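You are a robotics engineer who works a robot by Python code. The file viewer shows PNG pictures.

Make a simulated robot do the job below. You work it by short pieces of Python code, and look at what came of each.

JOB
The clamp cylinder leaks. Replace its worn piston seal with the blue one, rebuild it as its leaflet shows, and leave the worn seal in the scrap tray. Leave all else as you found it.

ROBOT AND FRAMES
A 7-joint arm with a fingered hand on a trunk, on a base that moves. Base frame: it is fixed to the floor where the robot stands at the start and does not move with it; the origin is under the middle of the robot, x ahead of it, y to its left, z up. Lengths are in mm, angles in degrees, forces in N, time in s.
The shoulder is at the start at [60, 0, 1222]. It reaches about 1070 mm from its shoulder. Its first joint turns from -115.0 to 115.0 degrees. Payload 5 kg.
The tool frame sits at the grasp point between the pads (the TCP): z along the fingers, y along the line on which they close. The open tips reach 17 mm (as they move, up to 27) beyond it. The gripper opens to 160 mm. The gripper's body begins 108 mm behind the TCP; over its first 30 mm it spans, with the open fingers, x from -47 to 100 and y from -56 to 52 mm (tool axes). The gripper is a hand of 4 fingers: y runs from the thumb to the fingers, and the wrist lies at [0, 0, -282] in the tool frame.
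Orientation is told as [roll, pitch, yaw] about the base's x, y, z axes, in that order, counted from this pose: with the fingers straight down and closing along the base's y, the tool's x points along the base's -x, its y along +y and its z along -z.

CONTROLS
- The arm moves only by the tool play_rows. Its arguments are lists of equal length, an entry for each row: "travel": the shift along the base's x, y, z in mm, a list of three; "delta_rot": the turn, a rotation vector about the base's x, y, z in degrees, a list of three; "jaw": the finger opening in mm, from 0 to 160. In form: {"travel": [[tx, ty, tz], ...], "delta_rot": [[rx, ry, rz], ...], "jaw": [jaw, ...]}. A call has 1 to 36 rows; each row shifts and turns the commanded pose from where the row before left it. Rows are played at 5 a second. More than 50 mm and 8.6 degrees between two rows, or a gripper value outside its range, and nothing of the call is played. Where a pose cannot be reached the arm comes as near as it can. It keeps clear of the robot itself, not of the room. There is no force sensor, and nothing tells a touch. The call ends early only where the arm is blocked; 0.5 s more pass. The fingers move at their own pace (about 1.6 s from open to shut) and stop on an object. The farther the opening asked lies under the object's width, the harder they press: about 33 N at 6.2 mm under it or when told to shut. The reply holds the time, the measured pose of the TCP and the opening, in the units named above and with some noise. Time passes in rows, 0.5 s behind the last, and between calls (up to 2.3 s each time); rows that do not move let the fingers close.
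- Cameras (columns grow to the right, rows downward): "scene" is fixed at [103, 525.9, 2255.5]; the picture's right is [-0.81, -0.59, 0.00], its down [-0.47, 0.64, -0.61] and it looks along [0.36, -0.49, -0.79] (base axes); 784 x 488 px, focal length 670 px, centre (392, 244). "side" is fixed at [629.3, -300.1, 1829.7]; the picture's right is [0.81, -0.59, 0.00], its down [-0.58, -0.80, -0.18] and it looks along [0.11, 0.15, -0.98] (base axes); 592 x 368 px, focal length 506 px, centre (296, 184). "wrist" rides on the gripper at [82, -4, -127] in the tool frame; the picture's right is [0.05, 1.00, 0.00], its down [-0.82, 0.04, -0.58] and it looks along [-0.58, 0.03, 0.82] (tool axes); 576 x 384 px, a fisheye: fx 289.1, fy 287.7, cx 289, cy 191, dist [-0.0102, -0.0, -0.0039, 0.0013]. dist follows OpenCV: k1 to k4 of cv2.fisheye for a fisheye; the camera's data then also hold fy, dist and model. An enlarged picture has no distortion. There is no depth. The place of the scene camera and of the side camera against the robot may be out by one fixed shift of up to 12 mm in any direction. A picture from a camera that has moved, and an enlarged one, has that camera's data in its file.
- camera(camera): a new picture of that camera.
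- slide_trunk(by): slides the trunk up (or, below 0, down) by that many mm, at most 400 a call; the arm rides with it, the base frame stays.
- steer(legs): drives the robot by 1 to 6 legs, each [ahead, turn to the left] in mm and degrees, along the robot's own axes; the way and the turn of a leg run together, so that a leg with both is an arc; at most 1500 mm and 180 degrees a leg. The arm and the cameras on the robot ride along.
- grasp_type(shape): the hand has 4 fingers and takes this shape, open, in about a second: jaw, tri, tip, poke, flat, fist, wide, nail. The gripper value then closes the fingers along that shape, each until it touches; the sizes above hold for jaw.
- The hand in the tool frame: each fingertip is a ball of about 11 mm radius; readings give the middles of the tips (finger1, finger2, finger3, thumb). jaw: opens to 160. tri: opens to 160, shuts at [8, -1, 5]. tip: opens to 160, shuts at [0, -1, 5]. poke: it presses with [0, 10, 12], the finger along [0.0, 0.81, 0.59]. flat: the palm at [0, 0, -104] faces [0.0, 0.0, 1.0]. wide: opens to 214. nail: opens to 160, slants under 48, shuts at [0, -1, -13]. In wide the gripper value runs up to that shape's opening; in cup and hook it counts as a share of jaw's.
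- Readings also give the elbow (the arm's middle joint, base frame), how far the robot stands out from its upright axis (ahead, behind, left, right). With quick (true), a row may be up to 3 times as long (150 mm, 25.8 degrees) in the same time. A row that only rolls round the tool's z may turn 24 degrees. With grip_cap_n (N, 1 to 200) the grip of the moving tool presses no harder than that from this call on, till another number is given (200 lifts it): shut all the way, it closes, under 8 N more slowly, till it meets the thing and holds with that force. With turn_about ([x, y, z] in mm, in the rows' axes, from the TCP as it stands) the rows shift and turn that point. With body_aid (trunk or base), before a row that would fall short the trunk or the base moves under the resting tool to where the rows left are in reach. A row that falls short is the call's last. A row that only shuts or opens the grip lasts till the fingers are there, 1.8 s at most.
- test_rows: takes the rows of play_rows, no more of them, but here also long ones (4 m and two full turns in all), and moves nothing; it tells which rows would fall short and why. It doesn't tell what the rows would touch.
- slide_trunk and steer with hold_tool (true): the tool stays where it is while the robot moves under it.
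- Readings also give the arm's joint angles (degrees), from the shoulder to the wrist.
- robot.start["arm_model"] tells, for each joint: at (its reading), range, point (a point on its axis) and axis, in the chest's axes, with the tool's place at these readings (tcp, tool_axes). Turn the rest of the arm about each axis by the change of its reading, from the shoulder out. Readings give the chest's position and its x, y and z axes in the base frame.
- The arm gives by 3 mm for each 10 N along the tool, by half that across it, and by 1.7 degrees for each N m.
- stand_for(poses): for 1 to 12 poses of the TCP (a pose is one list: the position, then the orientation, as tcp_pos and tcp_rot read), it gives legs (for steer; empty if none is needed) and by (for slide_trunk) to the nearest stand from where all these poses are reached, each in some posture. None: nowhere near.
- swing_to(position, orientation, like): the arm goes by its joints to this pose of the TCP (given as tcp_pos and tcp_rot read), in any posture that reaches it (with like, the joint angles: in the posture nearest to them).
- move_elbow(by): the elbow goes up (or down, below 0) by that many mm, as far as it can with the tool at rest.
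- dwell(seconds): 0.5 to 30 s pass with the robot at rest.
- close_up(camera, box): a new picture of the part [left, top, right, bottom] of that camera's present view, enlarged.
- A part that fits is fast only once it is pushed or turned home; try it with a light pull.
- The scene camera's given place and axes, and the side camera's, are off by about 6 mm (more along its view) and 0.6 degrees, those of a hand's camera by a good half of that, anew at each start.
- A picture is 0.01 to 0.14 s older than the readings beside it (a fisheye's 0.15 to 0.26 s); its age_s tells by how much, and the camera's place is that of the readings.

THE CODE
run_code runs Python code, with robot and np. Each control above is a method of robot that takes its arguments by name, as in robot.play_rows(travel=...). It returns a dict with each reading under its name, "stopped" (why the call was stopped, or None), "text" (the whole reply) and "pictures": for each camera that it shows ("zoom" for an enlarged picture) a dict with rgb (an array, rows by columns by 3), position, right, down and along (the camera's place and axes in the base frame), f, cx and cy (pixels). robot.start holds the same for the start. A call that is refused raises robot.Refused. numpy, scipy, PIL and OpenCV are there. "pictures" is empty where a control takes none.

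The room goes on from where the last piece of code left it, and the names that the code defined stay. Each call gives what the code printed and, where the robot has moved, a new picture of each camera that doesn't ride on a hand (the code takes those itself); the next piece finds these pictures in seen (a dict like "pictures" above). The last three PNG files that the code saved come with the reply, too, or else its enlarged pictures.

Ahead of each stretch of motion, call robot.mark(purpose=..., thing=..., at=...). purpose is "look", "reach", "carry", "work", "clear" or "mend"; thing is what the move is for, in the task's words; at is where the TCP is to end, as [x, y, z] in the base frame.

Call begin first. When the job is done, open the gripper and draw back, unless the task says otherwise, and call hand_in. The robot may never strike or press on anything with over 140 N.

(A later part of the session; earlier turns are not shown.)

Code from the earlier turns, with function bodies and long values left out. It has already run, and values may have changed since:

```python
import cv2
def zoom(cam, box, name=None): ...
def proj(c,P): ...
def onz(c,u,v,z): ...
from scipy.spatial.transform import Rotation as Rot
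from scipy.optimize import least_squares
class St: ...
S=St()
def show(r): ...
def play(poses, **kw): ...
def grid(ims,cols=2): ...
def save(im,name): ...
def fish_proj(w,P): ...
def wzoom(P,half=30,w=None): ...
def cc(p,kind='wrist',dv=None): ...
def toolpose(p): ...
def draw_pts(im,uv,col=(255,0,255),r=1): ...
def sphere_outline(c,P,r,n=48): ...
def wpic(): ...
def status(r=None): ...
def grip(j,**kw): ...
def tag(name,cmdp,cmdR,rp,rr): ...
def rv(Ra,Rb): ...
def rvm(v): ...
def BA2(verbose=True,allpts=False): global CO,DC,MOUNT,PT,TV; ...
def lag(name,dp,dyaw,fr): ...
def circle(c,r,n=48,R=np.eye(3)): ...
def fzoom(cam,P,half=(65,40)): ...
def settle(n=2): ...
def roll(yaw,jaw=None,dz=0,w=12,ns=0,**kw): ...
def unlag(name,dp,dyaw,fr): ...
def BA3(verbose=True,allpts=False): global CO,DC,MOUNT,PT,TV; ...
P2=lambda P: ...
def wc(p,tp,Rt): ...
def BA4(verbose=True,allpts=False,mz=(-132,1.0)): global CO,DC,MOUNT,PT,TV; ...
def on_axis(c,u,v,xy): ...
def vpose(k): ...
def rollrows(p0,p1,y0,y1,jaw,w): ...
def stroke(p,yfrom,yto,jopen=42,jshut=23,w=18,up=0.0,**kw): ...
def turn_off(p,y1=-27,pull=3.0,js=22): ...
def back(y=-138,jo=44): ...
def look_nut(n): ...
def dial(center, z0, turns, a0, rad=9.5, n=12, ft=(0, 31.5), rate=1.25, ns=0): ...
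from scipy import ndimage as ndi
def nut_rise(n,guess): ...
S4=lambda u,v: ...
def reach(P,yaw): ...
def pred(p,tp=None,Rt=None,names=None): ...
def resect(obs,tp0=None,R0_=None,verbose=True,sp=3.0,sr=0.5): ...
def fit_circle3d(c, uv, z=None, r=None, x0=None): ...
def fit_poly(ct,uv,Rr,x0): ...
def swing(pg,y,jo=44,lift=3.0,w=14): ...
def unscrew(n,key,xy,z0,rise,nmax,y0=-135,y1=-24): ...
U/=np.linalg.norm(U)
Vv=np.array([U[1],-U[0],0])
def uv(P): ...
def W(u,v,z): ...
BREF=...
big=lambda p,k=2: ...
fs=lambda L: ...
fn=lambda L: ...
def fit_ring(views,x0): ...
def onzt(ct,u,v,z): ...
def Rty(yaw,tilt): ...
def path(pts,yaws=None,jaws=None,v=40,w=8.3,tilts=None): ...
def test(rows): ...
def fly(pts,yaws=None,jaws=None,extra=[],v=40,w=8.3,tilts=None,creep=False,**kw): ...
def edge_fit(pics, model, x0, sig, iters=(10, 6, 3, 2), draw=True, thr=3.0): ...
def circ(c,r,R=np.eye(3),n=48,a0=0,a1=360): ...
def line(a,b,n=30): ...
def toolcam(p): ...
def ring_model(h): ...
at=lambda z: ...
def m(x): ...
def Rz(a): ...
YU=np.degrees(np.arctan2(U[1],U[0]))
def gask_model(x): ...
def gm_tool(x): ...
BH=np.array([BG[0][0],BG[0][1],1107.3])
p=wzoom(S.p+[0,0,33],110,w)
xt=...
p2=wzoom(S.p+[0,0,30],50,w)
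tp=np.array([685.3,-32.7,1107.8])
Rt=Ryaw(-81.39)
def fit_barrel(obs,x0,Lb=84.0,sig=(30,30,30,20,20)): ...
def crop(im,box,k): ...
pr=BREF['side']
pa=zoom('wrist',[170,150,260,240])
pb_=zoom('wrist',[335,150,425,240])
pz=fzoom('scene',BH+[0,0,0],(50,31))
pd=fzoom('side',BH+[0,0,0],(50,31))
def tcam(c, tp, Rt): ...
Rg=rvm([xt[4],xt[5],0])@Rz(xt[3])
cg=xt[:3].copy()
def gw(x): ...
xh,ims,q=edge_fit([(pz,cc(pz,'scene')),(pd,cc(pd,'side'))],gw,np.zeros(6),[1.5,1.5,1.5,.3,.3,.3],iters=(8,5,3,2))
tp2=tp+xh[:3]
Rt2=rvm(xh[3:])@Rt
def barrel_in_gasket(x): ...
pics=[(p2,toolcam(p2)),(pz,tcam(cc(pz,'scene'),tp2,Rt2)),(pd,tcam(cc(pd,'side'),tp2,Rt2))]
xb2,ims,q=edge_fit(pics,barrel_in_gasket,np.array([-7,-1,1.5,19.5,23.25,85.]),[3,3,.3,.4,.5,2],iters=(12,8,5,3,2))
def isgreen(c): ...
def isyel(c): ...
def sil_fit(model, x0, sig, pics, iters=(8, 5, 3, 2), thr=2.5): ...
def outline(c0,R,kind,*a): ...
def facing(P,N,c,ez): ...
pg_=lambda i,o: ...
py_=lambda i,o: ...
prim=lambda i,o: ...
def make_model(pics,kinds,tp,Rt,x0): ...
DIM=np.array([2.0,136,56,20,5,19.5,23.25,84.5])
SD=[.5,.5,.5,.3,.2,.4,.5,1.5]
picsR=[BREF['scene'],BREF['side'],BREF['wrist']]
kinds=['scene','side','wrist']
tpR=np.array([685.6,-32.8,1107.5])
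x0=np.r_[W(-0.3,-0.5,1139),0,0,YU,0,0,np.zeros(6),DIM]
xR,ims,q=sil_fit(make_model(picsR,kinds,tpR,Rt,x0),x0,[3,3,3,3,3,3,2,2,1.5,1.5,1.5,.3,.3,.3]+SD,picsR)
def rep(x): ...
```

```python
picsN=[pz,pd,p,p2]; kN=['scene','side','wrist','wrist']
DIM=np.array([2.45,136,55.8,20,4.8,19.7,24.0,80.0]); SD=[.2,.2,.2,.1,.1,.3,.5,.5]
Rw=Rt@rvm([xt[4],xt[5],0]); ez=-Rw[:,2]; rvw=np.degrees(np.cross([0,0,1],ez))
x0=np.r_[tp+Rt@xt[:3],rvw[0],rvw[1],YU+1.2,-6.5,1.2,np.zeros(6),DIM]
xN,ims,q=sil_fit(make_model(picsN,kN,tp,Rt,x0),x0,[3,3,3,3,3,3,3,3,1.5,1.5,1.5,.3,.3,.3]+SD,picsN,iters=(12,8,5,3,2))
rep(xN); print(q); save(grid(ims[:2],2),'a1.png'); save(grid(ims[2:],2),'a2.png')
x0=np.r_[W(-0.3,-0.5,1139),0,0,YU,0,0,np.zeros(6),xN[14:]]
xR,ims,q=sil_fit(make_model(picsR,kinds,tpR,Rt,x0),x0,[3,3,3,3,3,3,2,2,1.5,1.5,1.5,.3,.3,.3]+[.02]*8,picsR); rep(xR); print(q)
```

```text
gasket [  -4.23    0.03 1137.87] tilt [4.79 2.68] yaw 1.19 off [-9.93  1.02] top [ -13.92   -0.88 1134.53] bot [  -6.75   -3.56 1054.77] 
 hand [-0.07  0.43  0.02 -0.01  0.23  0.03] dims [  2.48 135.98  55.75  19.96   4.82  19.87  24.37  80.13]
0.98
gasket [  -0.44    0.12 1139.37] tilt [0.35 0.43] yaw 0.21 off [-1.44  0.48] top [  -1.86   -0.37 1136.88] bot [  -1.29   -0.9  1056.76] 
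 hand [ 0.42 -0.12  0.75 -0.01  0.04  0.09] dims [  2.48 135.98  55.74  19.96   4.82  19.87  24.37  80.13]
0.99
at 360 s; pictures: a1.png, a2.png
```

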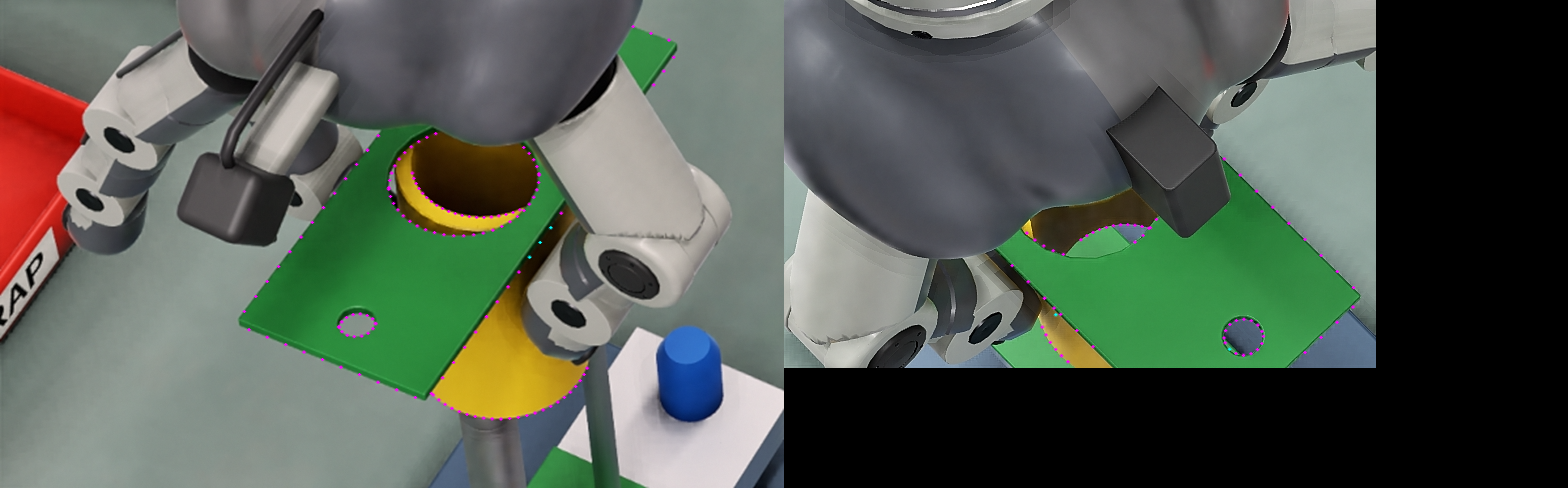

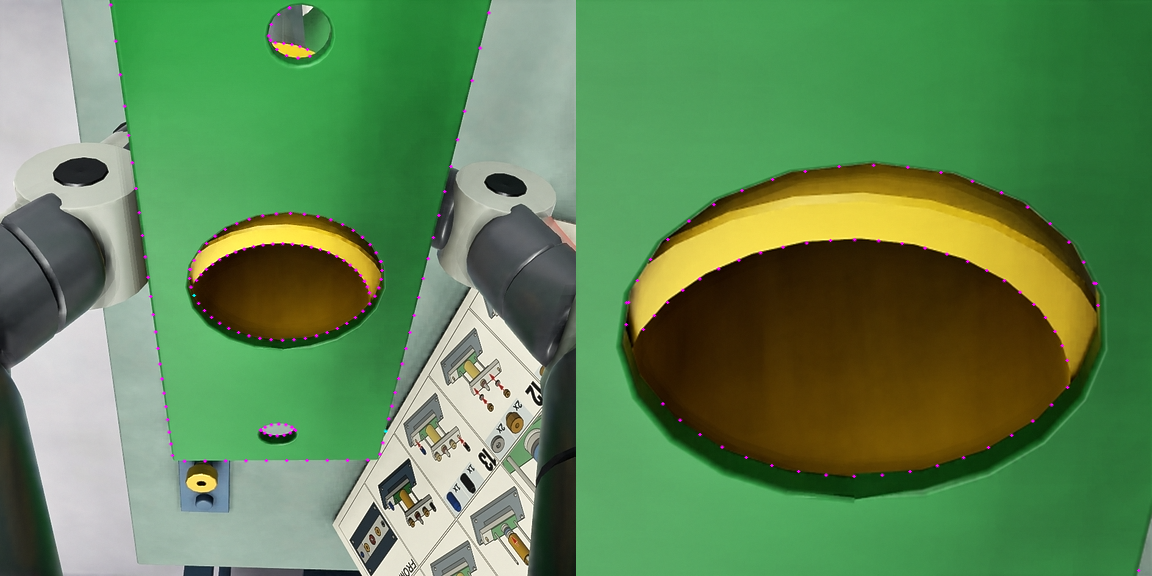

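```python
def obj_move(x,g_target,yaw=YU,frac=1.0):
    Rg=rvm([x[3],x[4],0])@Rz(x[5]); Q=Rz(yaw)@Rg.T
    return np.array(g_target)+Q@(S.p-x[:3]), Q@S.R, Q
def glide(keys,ns,jaw=None):
    # keys: list of (p,R); ns rows per leg; smoothed
    jaw=S.jaw if jaw is None else jaw
    K=[(S.p,S.R)]+keys; X=np.array([np.r_[p,np.degrees(Rot.from_matrix(R@S.R.T).as_rotvec())] for p,R in K])
    tk=np.r_[0,np.cumsum(ns)]; dt=0.02; t=np.arange(-2,tk[-1]+2+dt,dt)
    Y=ndi.uniform_filter1d(np.stack([np.interp(t,tk,X[:,k]) for k in range(6)],1),int(2/dt),axis=0,mode='nearest')
    ts=np.linspace(-1,tk[-1]+1,int(np.ceil(tk[-1]+2))+1)[1:]; Z=np.stack([np.interp(ts,t,Y[:,k]) for k in range(6)],1); Z[-1]=X[-1]
    return [(z[:3],rvm(z[3:])@S.R,jaw) for z in Z]
def tail(rows): return rows+[(rows[-1][0]+[0,0,0.05],rows[-1][1],rows[-1][2]),rows[-1]]
p1,R1,Q=obj_move(xN,W(6,0.5,1129)); p2_,R2,Q=obj_move(xN,W(3,0,1028))
print(p1,p2_,np.degrees(Rot.from_matrix(Q).as_rotvec()))
rows=tail(glide([(p1,R1),(p2_,R2)],[4,7]))
print(test(rows) if True else '')
GIN=(Rt.T@(xN[:3]-tp), Rt.T@(rvm([xN[3],xN[4],0])@Rz(xN[5])))
robot.mark(purpose='mend',thing='barrel with top gasket',at=p2_.tolist())
r=play(rows); show(r)
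def meas_barrel(xprev,gin,tag_=''):
    w=wpic(); tp,Rt=toolpose(w); g=tp+Rt@gin[0]; Rg=Rt@gin[1]; rvw=np.degrees(np.cross([0,0,1],Rg[:,2])); yw=np.degrees(np.arctan2(Rg[1,0],Rg[0,0]))
    pics=[fzoom('scene',g+[0,0,-28],(50,31)),fzoom('side',g+[0,0,-20],(50,31)),wzoom(S.p+[0,0,33],110,w),wzoom(S.p+[0,0,30],50,w)]
    x0=np.r_[g,rvw[0],rvw[1],yw,xprev[6:8],np.zeros(6),xprev[14:]]
    x,ims,q=sil_fit(make_model(pics,kN,tp,Rt,x0),x0,[3,3,3,3,3,3,3,3,1.5,1.5,1.5,.3,.3,.3]+[.02]*8,pics,iters=(14,8,5,3,2))
    rep(x); print(q); save(grid(ims[:2],2),'a1.png'); save(grid(ims[2:],2),'a2.png')
    return x,pics,(Rt.T@(x[:3]-tp), Rt.T@(rvm([x[3],x[4],0])@Rz(x[5])))
x2,pics2,GIN2=meas_barrel(xN,GIN); print(GIN[0],GIN2[0])
```

```text
[ 686.85301171  -23.92909892 1098.10129647] [686.81192484 -26.97020264 997.10129647] [-4.81661544 -2.62857734 -1.1849468 ]
every row is in reach
fingertips at the last pose, as now bent (base frame): [[776.0, 14.0, 993.0], [712.0, -25.0, 993.0], [783.0, -46.0, 999.0], [654.0, -32.0, 993.0]]
t 363.1 pos [685.0, -28.8, 996.5] rot [2.1, -5.2, -82.5] gap 40.3 stopped None
  cmd [686.8 -27.  997.1] -80.9 tips [[30.5, 95.5, 4.4], [0.2, 27.4, 5.8], [-30.3, 94.5, 3.7], [-0.3, -31.4, 2.8]] q [42.4, 24.6, 46.6, 127.6, -49.4, 44.8, 12.8] chest [199.8, -0.0, 1222.7]
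gasket [   2.02   -0.17 1027.43] tilt [ 0.59 -0.17] yaw 0.22 off [-9.83  1.06] top [  -7.79   -1.18 1024.85] bot [ -7.01  -0.83 944.73] 
 hand [ 0.03  0.5  -1.66  0.    0.08  0.05] dims [  2.48 135.98  55.75  19.97   4.82  19.87  24.37  80.13]
0.95
[ -4.61430223   0.31566599 -30.06894714] [ -5.01354336   0.34392626 -28.40386392]
at 363 s; pictures: scene, side, a1.png, a2.png
```

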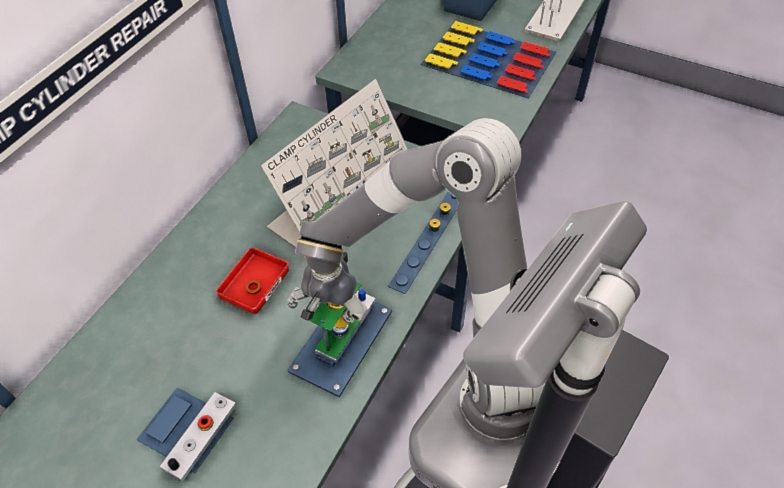

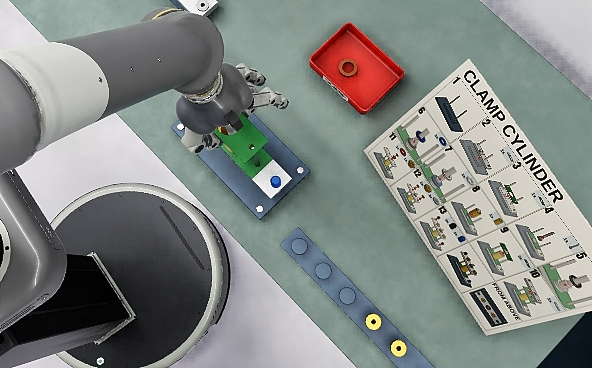

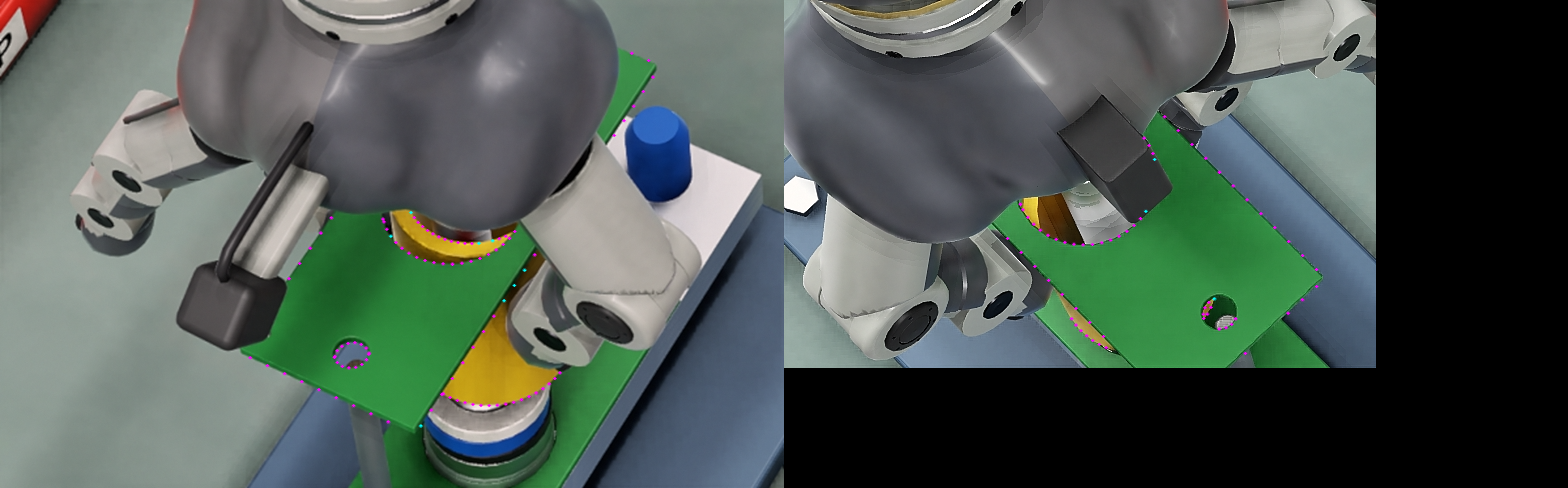

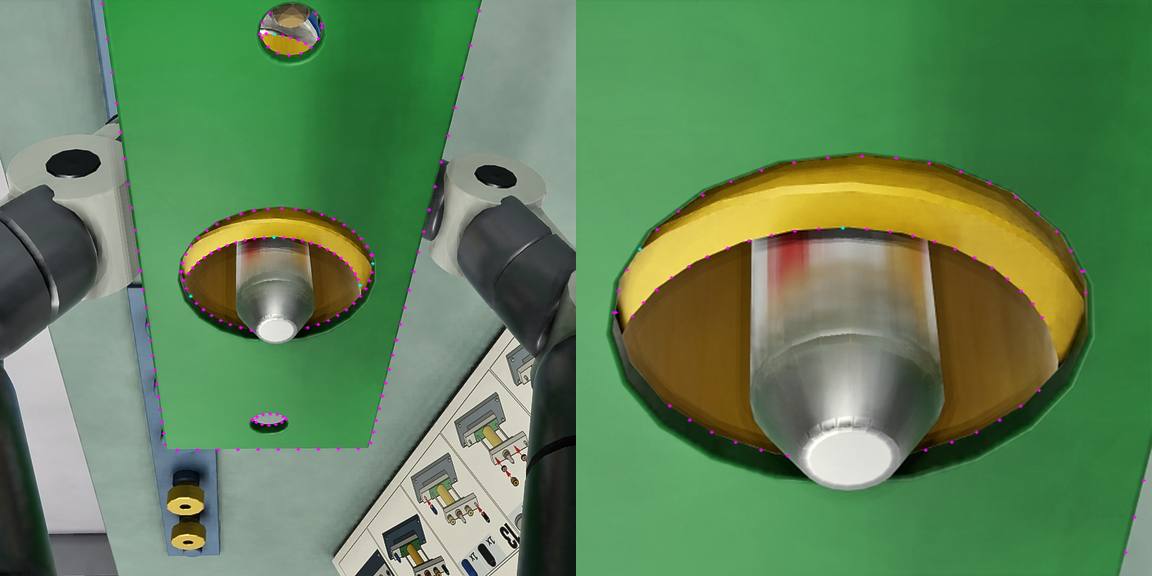

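```python
print(uv(PT['tieL']),uv(PT['tieR']),uv(PT['rodtop']))
Rg=rvm([x2[3],x2[4],0])@Rz(x2[5])
print('holes',uv(x2[:3]+Rg@[55,0,0]),uv(x2[:3]-Rg@[55,0,0]))
w=wpic(); tp,Rt=toolpose(w); tp=tp+x2[8:11]; Rt=rvm(x2[11:14])@Rt
pa=wzoom(PT['tieL'],28,w); pb_=fzoom('side',PT['tieR'],(25,16)); pc=fzoom('scene',PT['tieL'],(25,16))
ims=[]
for pp,c_,n_ in [(pa,wc(pa,tp,Rt),'tieL'),(pb_,cc(pb_,'side'),'tieR'),(pc,cc(pc,'scene'),'tieL')]:
    im=pp['rgb'].copy(); draw_pts(im,proj(c_,circ(PT[n_],3.25)[0]),(255,0,255),1); ims.append(im)
save(grid(ims[:2],2),'a1.png'); save(ims[2],'a2.png')
print(uv(onz(wc(pics2[3],tp,Rt),850-576,456,1039.45)))
```

```text
[  55.     0.  1016.1] [ -55.    -0.  1016.1] [  -0.02077289   -0.20966789 1039.45125229]
holes [  57.01605698   -0.37563981 1027.96541708] [ -52.97795975    0.04058092 1026.89628425]
[   0.93399984   -0.71290971 1039.45      ]
at 363 s; pictures: a1.png, a2.png
```

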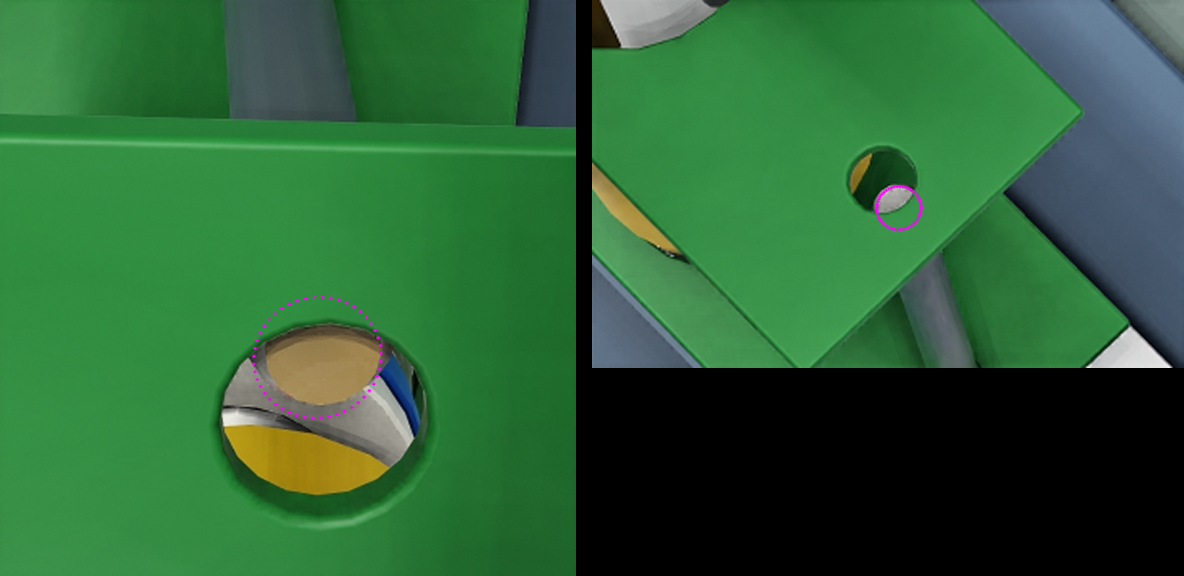

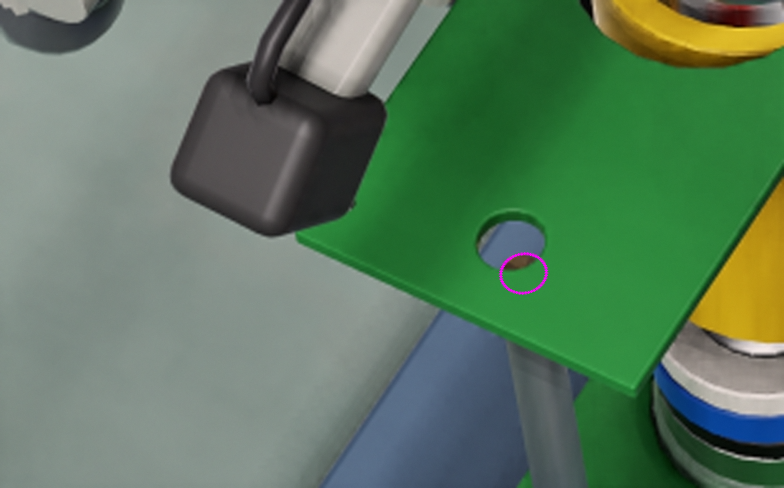

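```python
pA,RA,Q=obj_move(x2,W(0.5,0,1021)); pB,RB,Q=obj_move(x2,W(0.5,0,1015.3))
robot.mark(purpose='carry',thing='barrel with top gasket',at=pB.tolist())
r=play(tail(glide([(pA,RA),(pB,RB)],[1.5,1.5]))); show(r)
x3,pics3,GIN3=meas_barrel(x2,GIN2)
w=wpic(); pa=wzoom(PT['tieL'],28,w); pb_=fzoom('side',PT['tieR'],(25,16)); pc=fzoom('scene',PT['tieL'],(25,16))
save(grid([pa,pb_,pc,fzoom('scene',W(0,0,930),(25,16))],2),'a2.png')
```

```text
t 364.6 pos [686.3, -28.5, 984.1] rot [1.8, -5.6, -83.0] gap 40.3 stopped None
  cmd [687.1 -28.8 984.9] -80.9 tips [[30.5, 95.5, 4.4], [0.2, 27.4, 5.8], [-30.3, 94.5, 3.7], [-0.3, -31.4, 2.8]] q [39.9, 26.1, 44.3, 127.5, -51.8, 44.0, 16.0] chest [199.8, -0.2, 1222.7]
gasket [   0.55    0.6  1014.6 ] tilt [0.34 0.11] yaw -0.32 off [-9.82  1.05] top [  -9.24   -0.5  1012.06] bot [ -8.75  -0.58 931.94] 
 hand [-1.25  0.37 -1.22  0.09  0.13 -0.1 ] dims [  2.48 135.98  55.75  19.97   4.82  19.86  24.37  80.13]
0.96
at 365 s; pictures: scene, side, a1.png, a2.png
```

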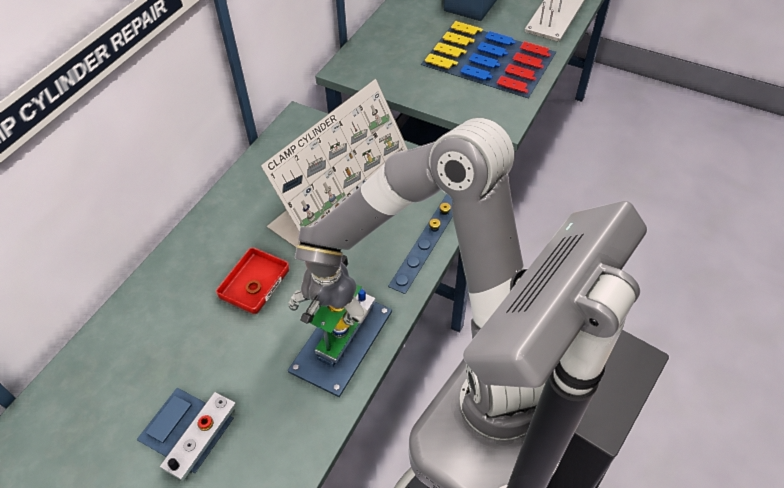

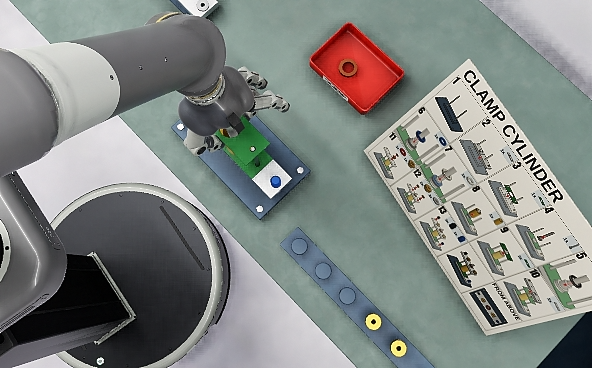

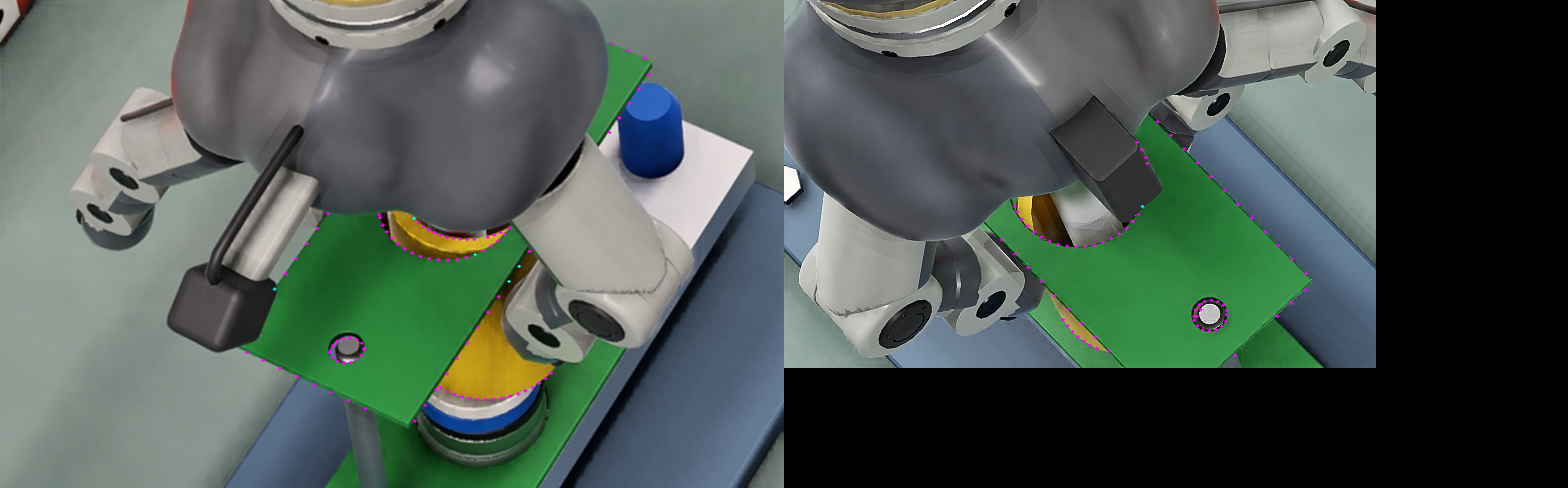

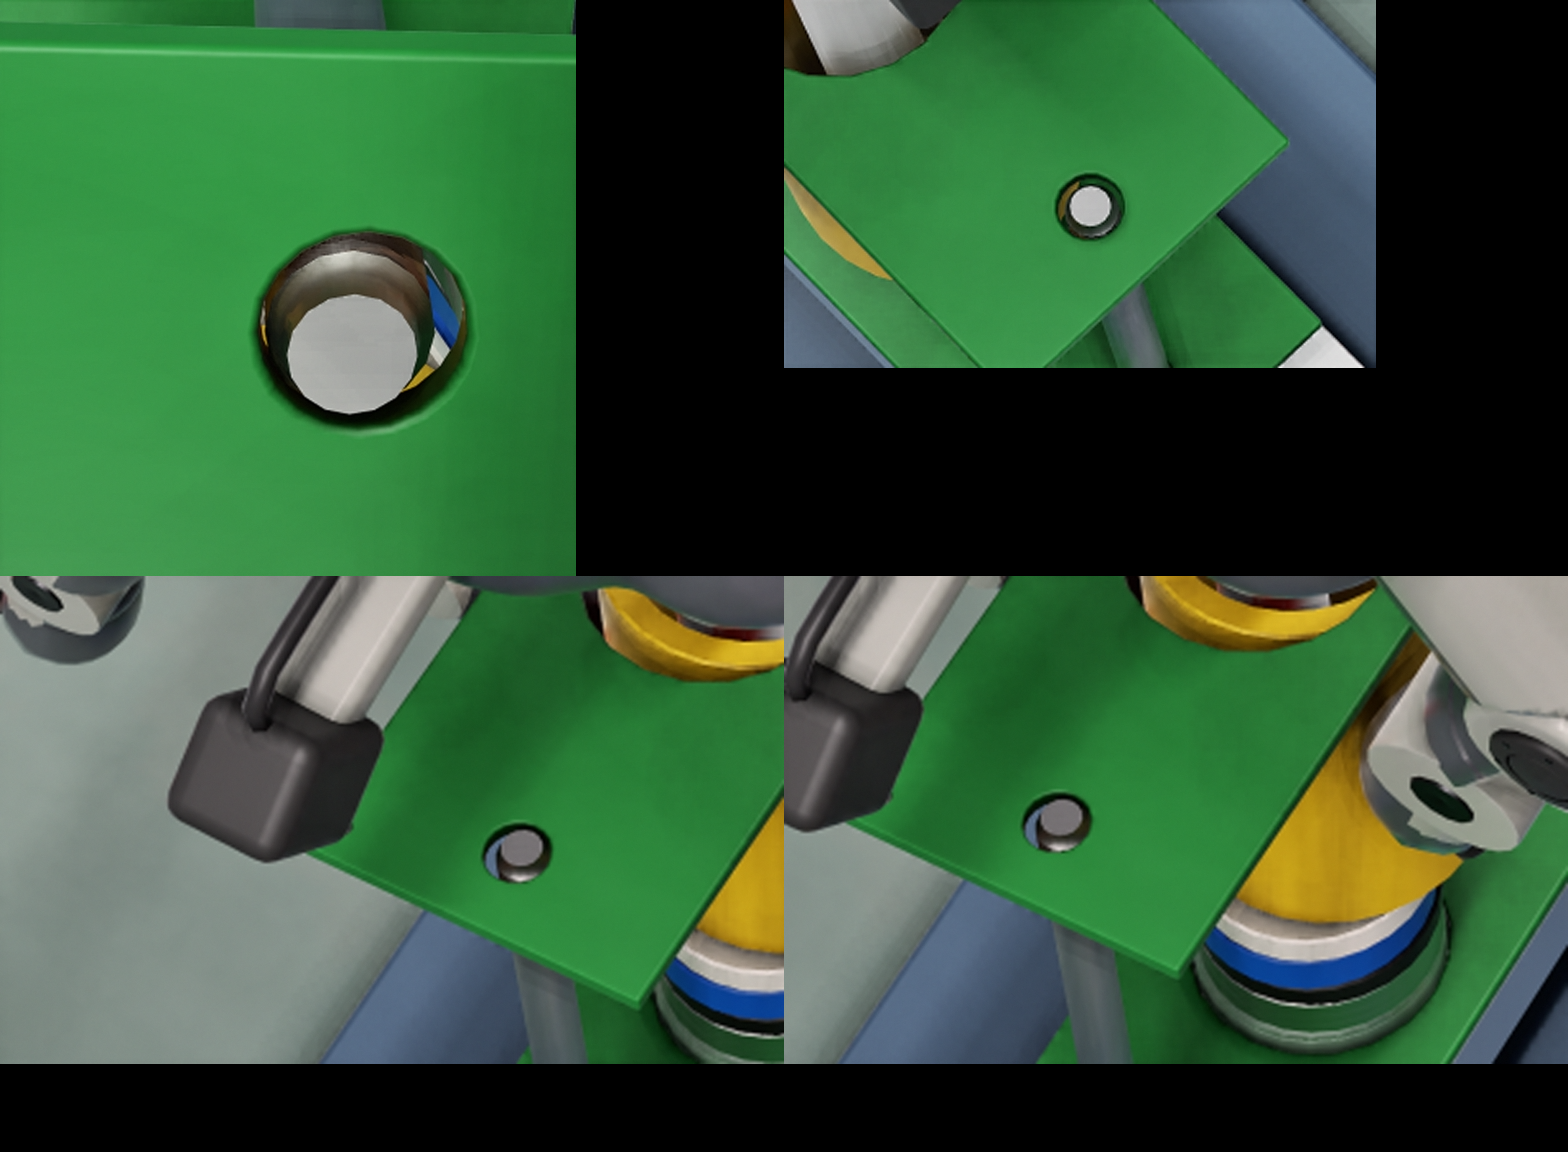

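```python
U3=np.r_[U[:2],0]; V3=np.r_[Vv[:2],0]; Z3=np.array([0,0,1.])
pA=S.p+0.7*Z3+2*U3; pB=S.p+0.7*Z3+8.9*U3-0.35*V3
robot.mark(purpose='mend',thing='barrel with top gasket',at=pB.tolist())
r=play(tail(glide([(pA,S.R),(pB,S.R)],[1,2.5]))); show(r)
xp=x3.copy(); xp[6:8]=[-1.8,0.5]
gin=(GIN3[0]+GIN3[1]@[-8,0.5,0],GIN3[1])
x4,pics4,GIN4=meas_barrel(xp,gin)
save(fzoom('scene',W(0,0,925),(25,16))['rgb'],'a3.png')
```

```text
t 366.3 pos [683.3, -22.9, 984.9] rot [1.9, -5.6, -83.0] gap 40.0 stopped None
  cmd [685.4 -20.  985.6] -80.9 tips [[30.5, 95.5, 4.4], [0.2, 27.4, 5.8], [-30.3, 94.5, 3.7], [-0.3, -31.4, 2.8]] q [39.2, 25.7, 44.6, 127.9, -51.5, 43.9, 16.9] chest [199.9, -0.3, 1222.7]
gasket [   1.51   -0.34 1015.48] tilt [2.91 0.52] yaw 0.59 off [-3.9   1.49] top [  -2.27   -1.79 1012.81] bot [  1.86  -1.89 932.78] 
 hand [-0.86  1.06 -0.58  1.85  0.5   0.45] dims [  2.48 135.98  55.74  19.98   4.82  19.86  24.38  80.13]
0.97
at 366 s; pictures: scene, side, a1.png, a2.png, a3.png
```

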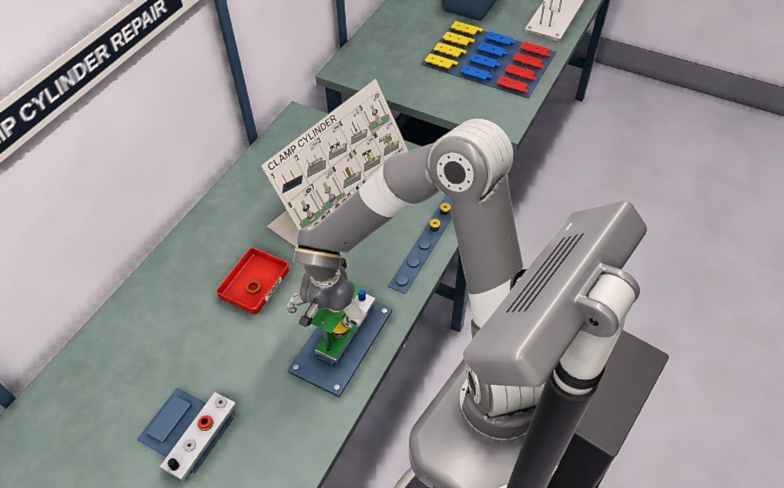

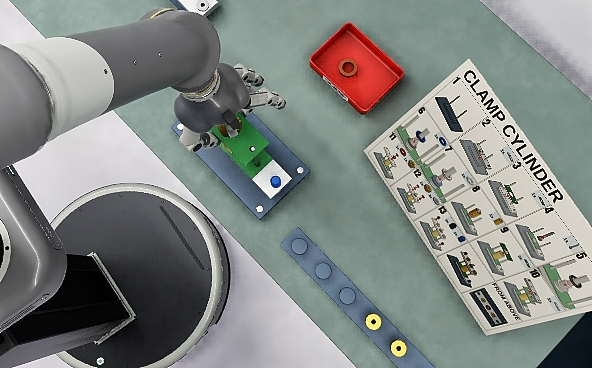

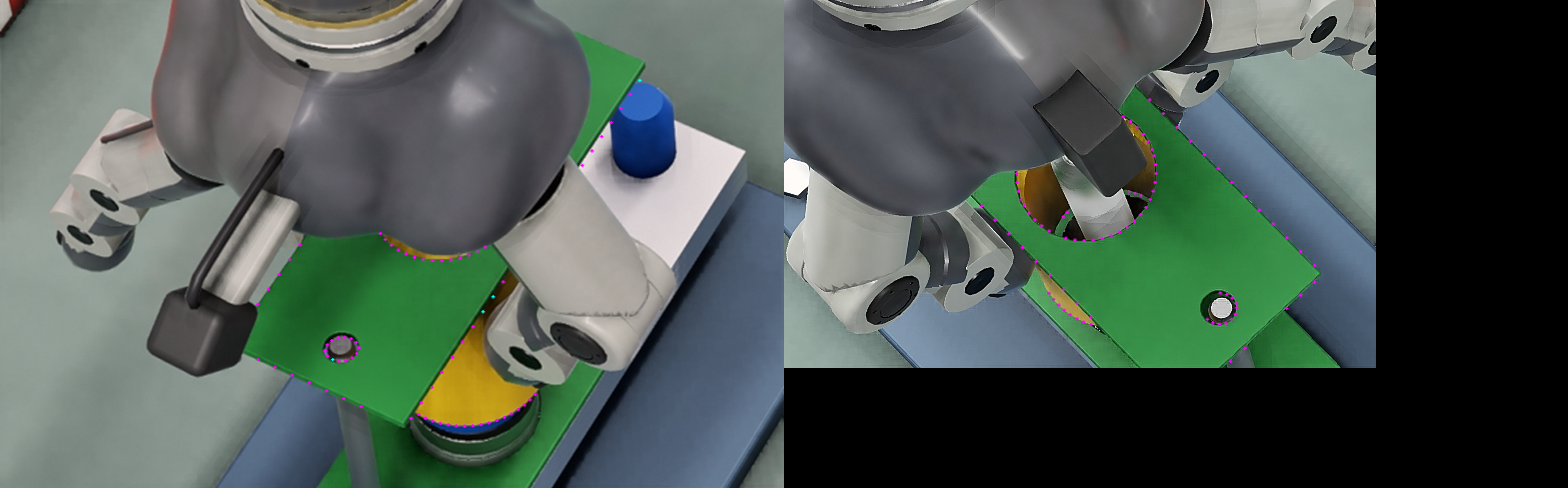

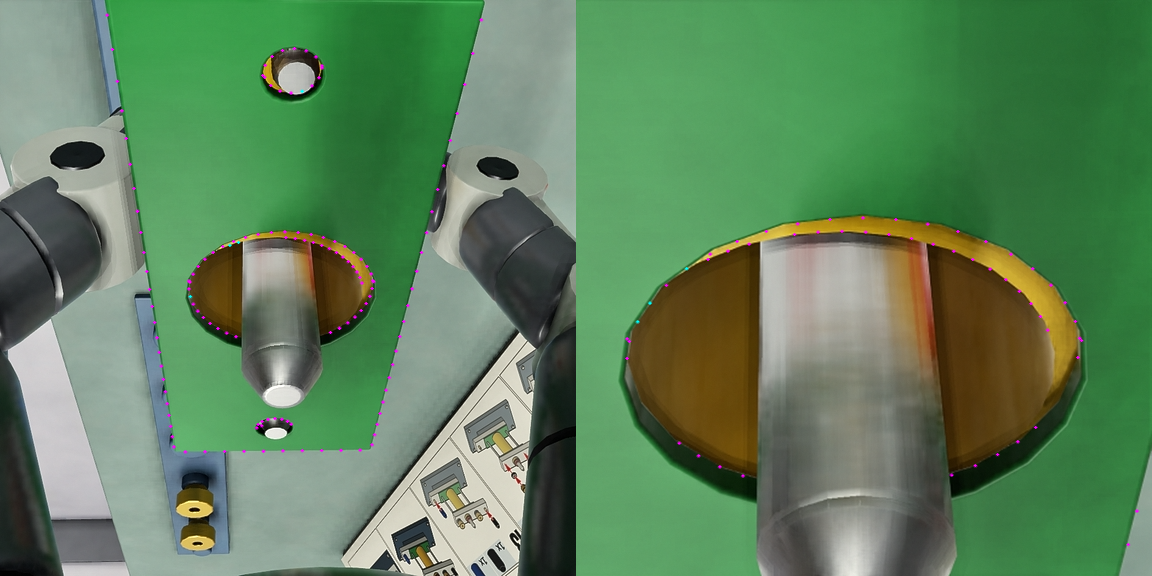

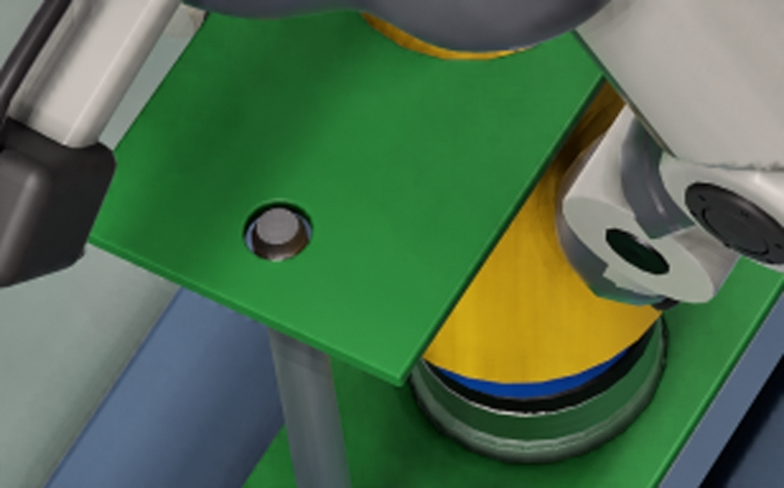

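```python
def make_model2(pics,kinds,tp,Rt):
    sel={}; D=xN[14:]
    def model(x):
        # 0:6 gasket, 6:9 barrel bottom, 9:11 barrel tilt, 11:17 hand
        R=rvm([x[3],x[4],0])@Rz(x[5]); ez=R[:,2]; c0=x[:3]; Rb=rvm([x[9],x[10],0]); eb=Rb[:,2]
        cams=[wc(p,tp+x[11:14],rvm(x[14:17])@Rt) if k=='wrist' else cc(p,k) for p,k in zip(pics,kinds)]
        parts=[outline(c0,R,'rect',D[1]/2,D[2]/2),outline(c0,R,'circ',D[3],-1,48)]
        P,N,T=[np.concatenate([p[i] for p in parts]) for i in range(3)]
        cb=x[6:9]; ct=cb+eb*D[7]; ms=[]
        for k,c in enumerate(cams):
            fa=sel.setdefault((k,0),facing(P,N,c,ez)); ms.append((k,P-np.outer(fa,ez)*D[0],N,T,pg_))
            a=outline(ct,Rb,'circ',D[5],-1,64); fa=sel.setdefault((k,1),~facing(a[0],a[1],c,eb)); ms.append((k,a[0][fa],a[1][fa],a[2][fa],prim))
            a=outline(cb,Rb,'circ',D[5],-1,96); fa=sel.setdefault((k,2),facing(a[0],a[1],c,eb))
            if kinds[k]=='side': ms.append((k,a[0][fa],a[1][fa],a[2][fa],py_))
            a=outline(cb+0.4*eb,Rb,'circ',D[6],1,96); fa=sel.setdefault((k,3),facing(a[0],a[1],c,eb))
            if kinds[k]!='wrist': ms.append((k,a[0][fa],a[1][fa],a[2][fa],py_))
        return cams,ms
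    return model
def meas2(x0,pics=None):
    w=wpic(); tp,Rt=toolpose(w); g=x0[:3]
    pics=pics or [fzoom('scene',g+[0,0,-28],(50,31)),fzoom('side',g+[0,0,-20],(50,31)),wzoom(S.p+[0,0,33],110,w),wzoom(S.p+[0,0,30],50,w)]
    x0=x0.copy(); x0[11:]=0
    x,ims,q=sil_fit(make_model2(pics,kN,tp,Rt),x0,[3,3,3,3,3,3,3,3,1.5,3,3,1.5,1.5,1.5,.15,.15,.15],pics,iters=(10,8,5,3,2))
    eb=rvm([x[9],x[10],0])[:,2]
    print('gasket',uv(x[:3]).round(2),x[3:5].round(2),(x[5]-YU).round(2),'bot',uv(x[6:9]).round(2),'top',uv(x[6:9]+80.1*eb).round(2),'tilt',x[9:11].round(2),'hand',x[11:].round(2),q)
    save(grid(ims[:2],2),'a1.png'); save(grid(ims[2:],2),'a2.png'); return x
x5=meas2(np.r_[W(1,-0.3,1015.6),1,0.3,YU+0.3,W(1.8,-1.8,932.7),2.9,0.5,np.zeros(6)],pics4)
```

```text
gasket [   1.18   -0.42 1016.11] [ 1.01 -0.07] 0.15 bot [  2.05  -1.85 932.51] top [  -2.98   -1.92 1012.45] tilt [3.57 0.5 ] hand [-0.53 -0.27 -0.31  0.01  0.01  0.01] 0.96
at 366 s; pictures: a1.png, a2.png
```

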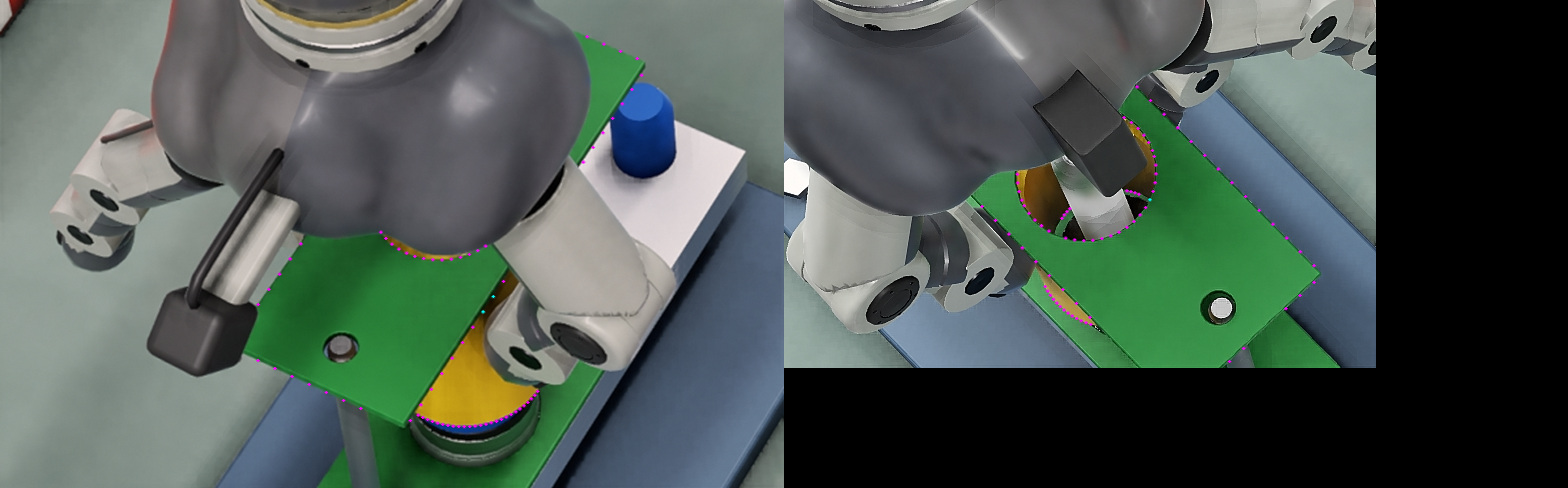

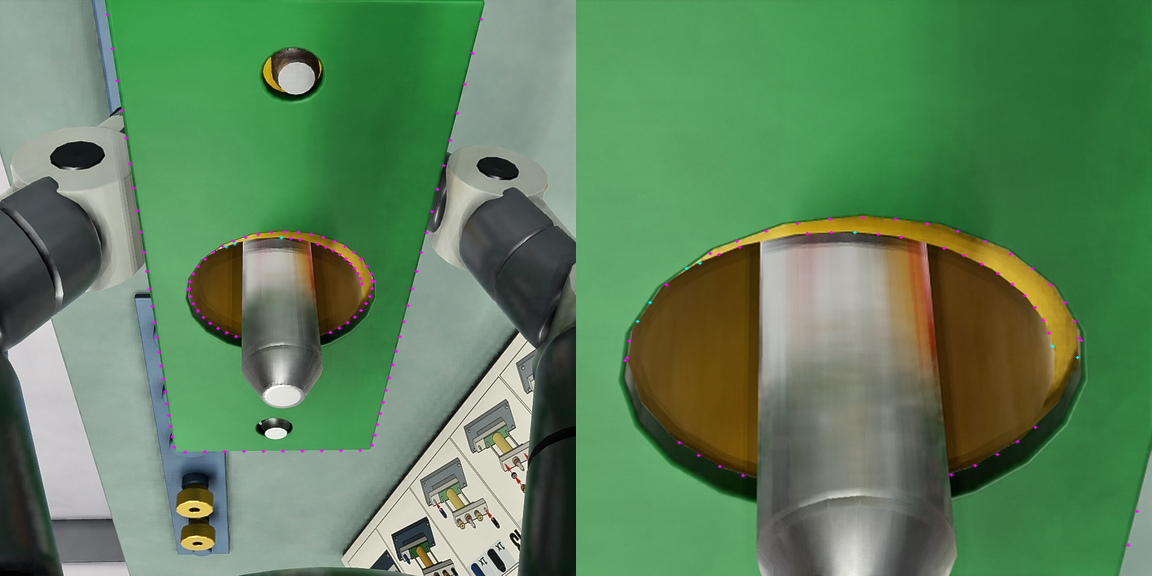

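```python
pA=S.p+0.3*Z3-2.8*U3+1.4*V3
r=play(tail(glide([(pA,S.R)],[1]))); show(r)
xp=x5.copy(); xp[6:9]=W(0,-0.9,932.7)
x6=meas2(xp)
```

```text
t 367.4 pos [685.6, -24.3, 985.0] rot [1.8, -5.6, -83.0] gap 40.0 stopped None
  cmd [687.2 -22.6 985.9] -80.9 tips [[30.5, 95.5, 4.4], [0.2, 27.4, 5.8], [-30.3, 94.5, 3.7], [-0.3, -31.4, 2.8]] q [39.3, 25.9, 44.4, 127.5, -51.5, 44.1, 16.5] chest [199.7, -0.1, 1222.7]
gasket [   0.3     0.94 1015.81] [0.73 0.03] -0.2 bot [ -2.93  -0.31 933.09] top [  -3.9    -0.11 1013.18] tilt [0.66 0.25] hand [-0.48  0.72 -1.64  0.    0.    0.02] 0.96
at 367 s; pictures: scene, side, a1.png, a2.png
```

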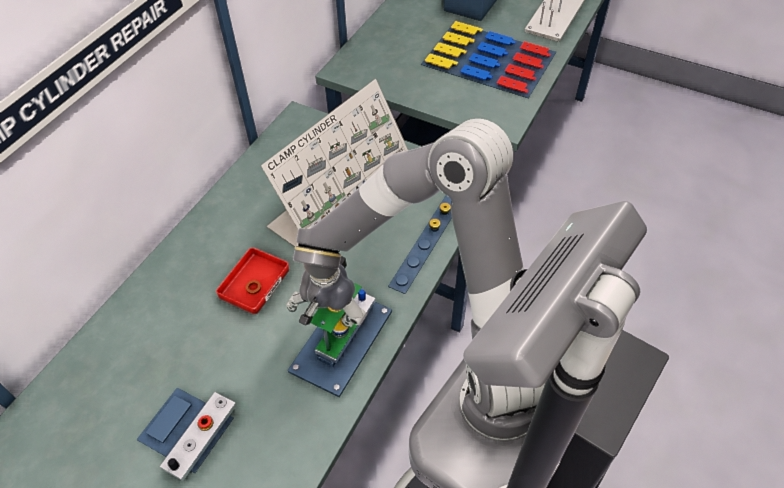

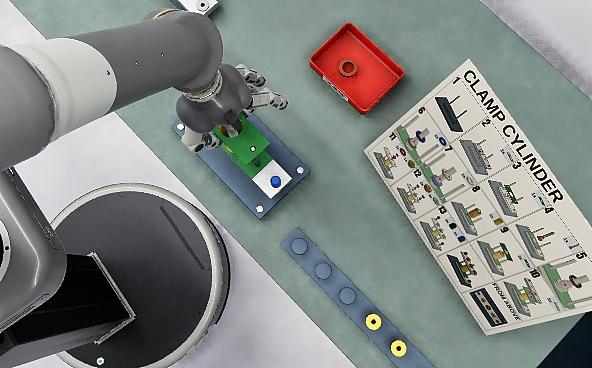

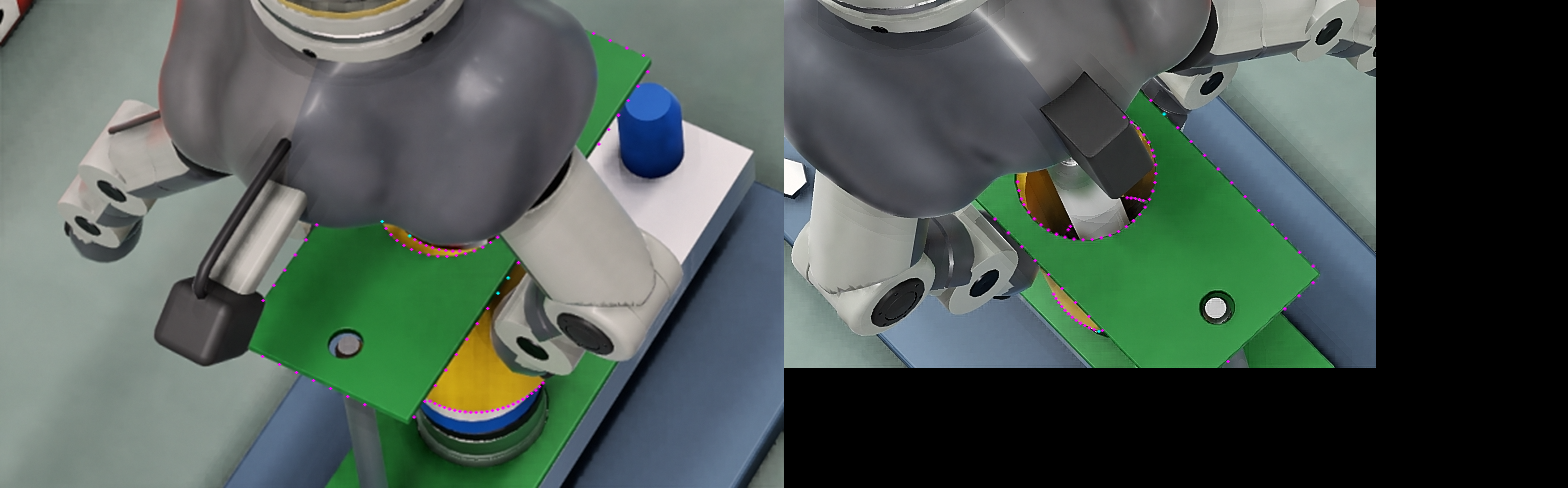

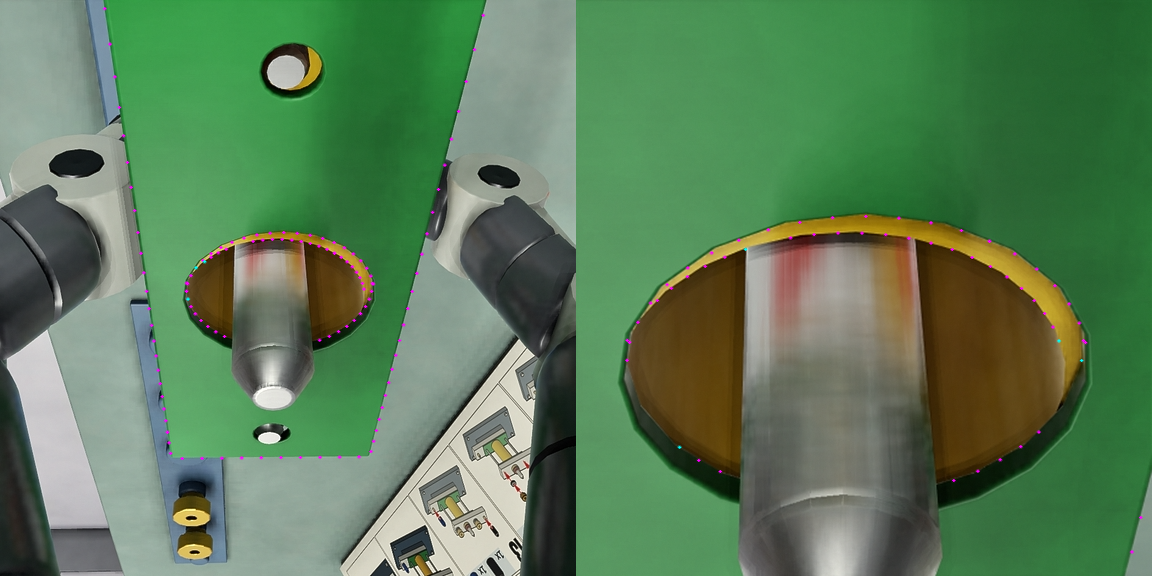

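```python
pA=S.p-0.5*Z3+1.9*U3-0.55*V3; pB=pA-4.0*Z3
robot.mark(purpose='carry',thing='barrel with top gasket',at=(pB-28*Z3).tolist())
r=play(tail(glide([(pA,S.R),(pA,S.R),(pB,S.R)],[1,1,1.5]))); show(r)
xp=x6.copy(); xp[6:9]=W(0,-0.9,929); xp[:3]=W(1,0.3,1012); xp[9]=2
x7=meas2(xp); save(fzoom('scene',W(0,0,925),(25,16))['rgb'],'a3.png')
```

```text
t 369.1 pos [684.4, -22.6, 982.1] rot [1.8, -5.6, -83.0] gap 39.8 stopped None
  cmd [686.4 -20.8 981.4] -80.9 tips [[30.5, 95.5, 4.4], [0.2, 27.4, 5.8], [-30.3, 94.5, 3.7], [-0.3, -31.4, 2.8]] q [38.5, 26.3, 43.9, 127.8, -52.1, 43.5, 17.6] chest [199.9, -0.2, 1222.7]
gasket [   1.22    0.22 1011.92] [0.16 0.03] 0.26 bot [  1.07  -0.99 928.35] top [  -3.1    -0.99 1008.35] tilt [2.94 0.45] hand [-0.3   0.41 -1.37  0.01 -0.01  0.03] 0.97
at 369 s; pictures: scene, side, a1.png, a2.png, a3.png
```

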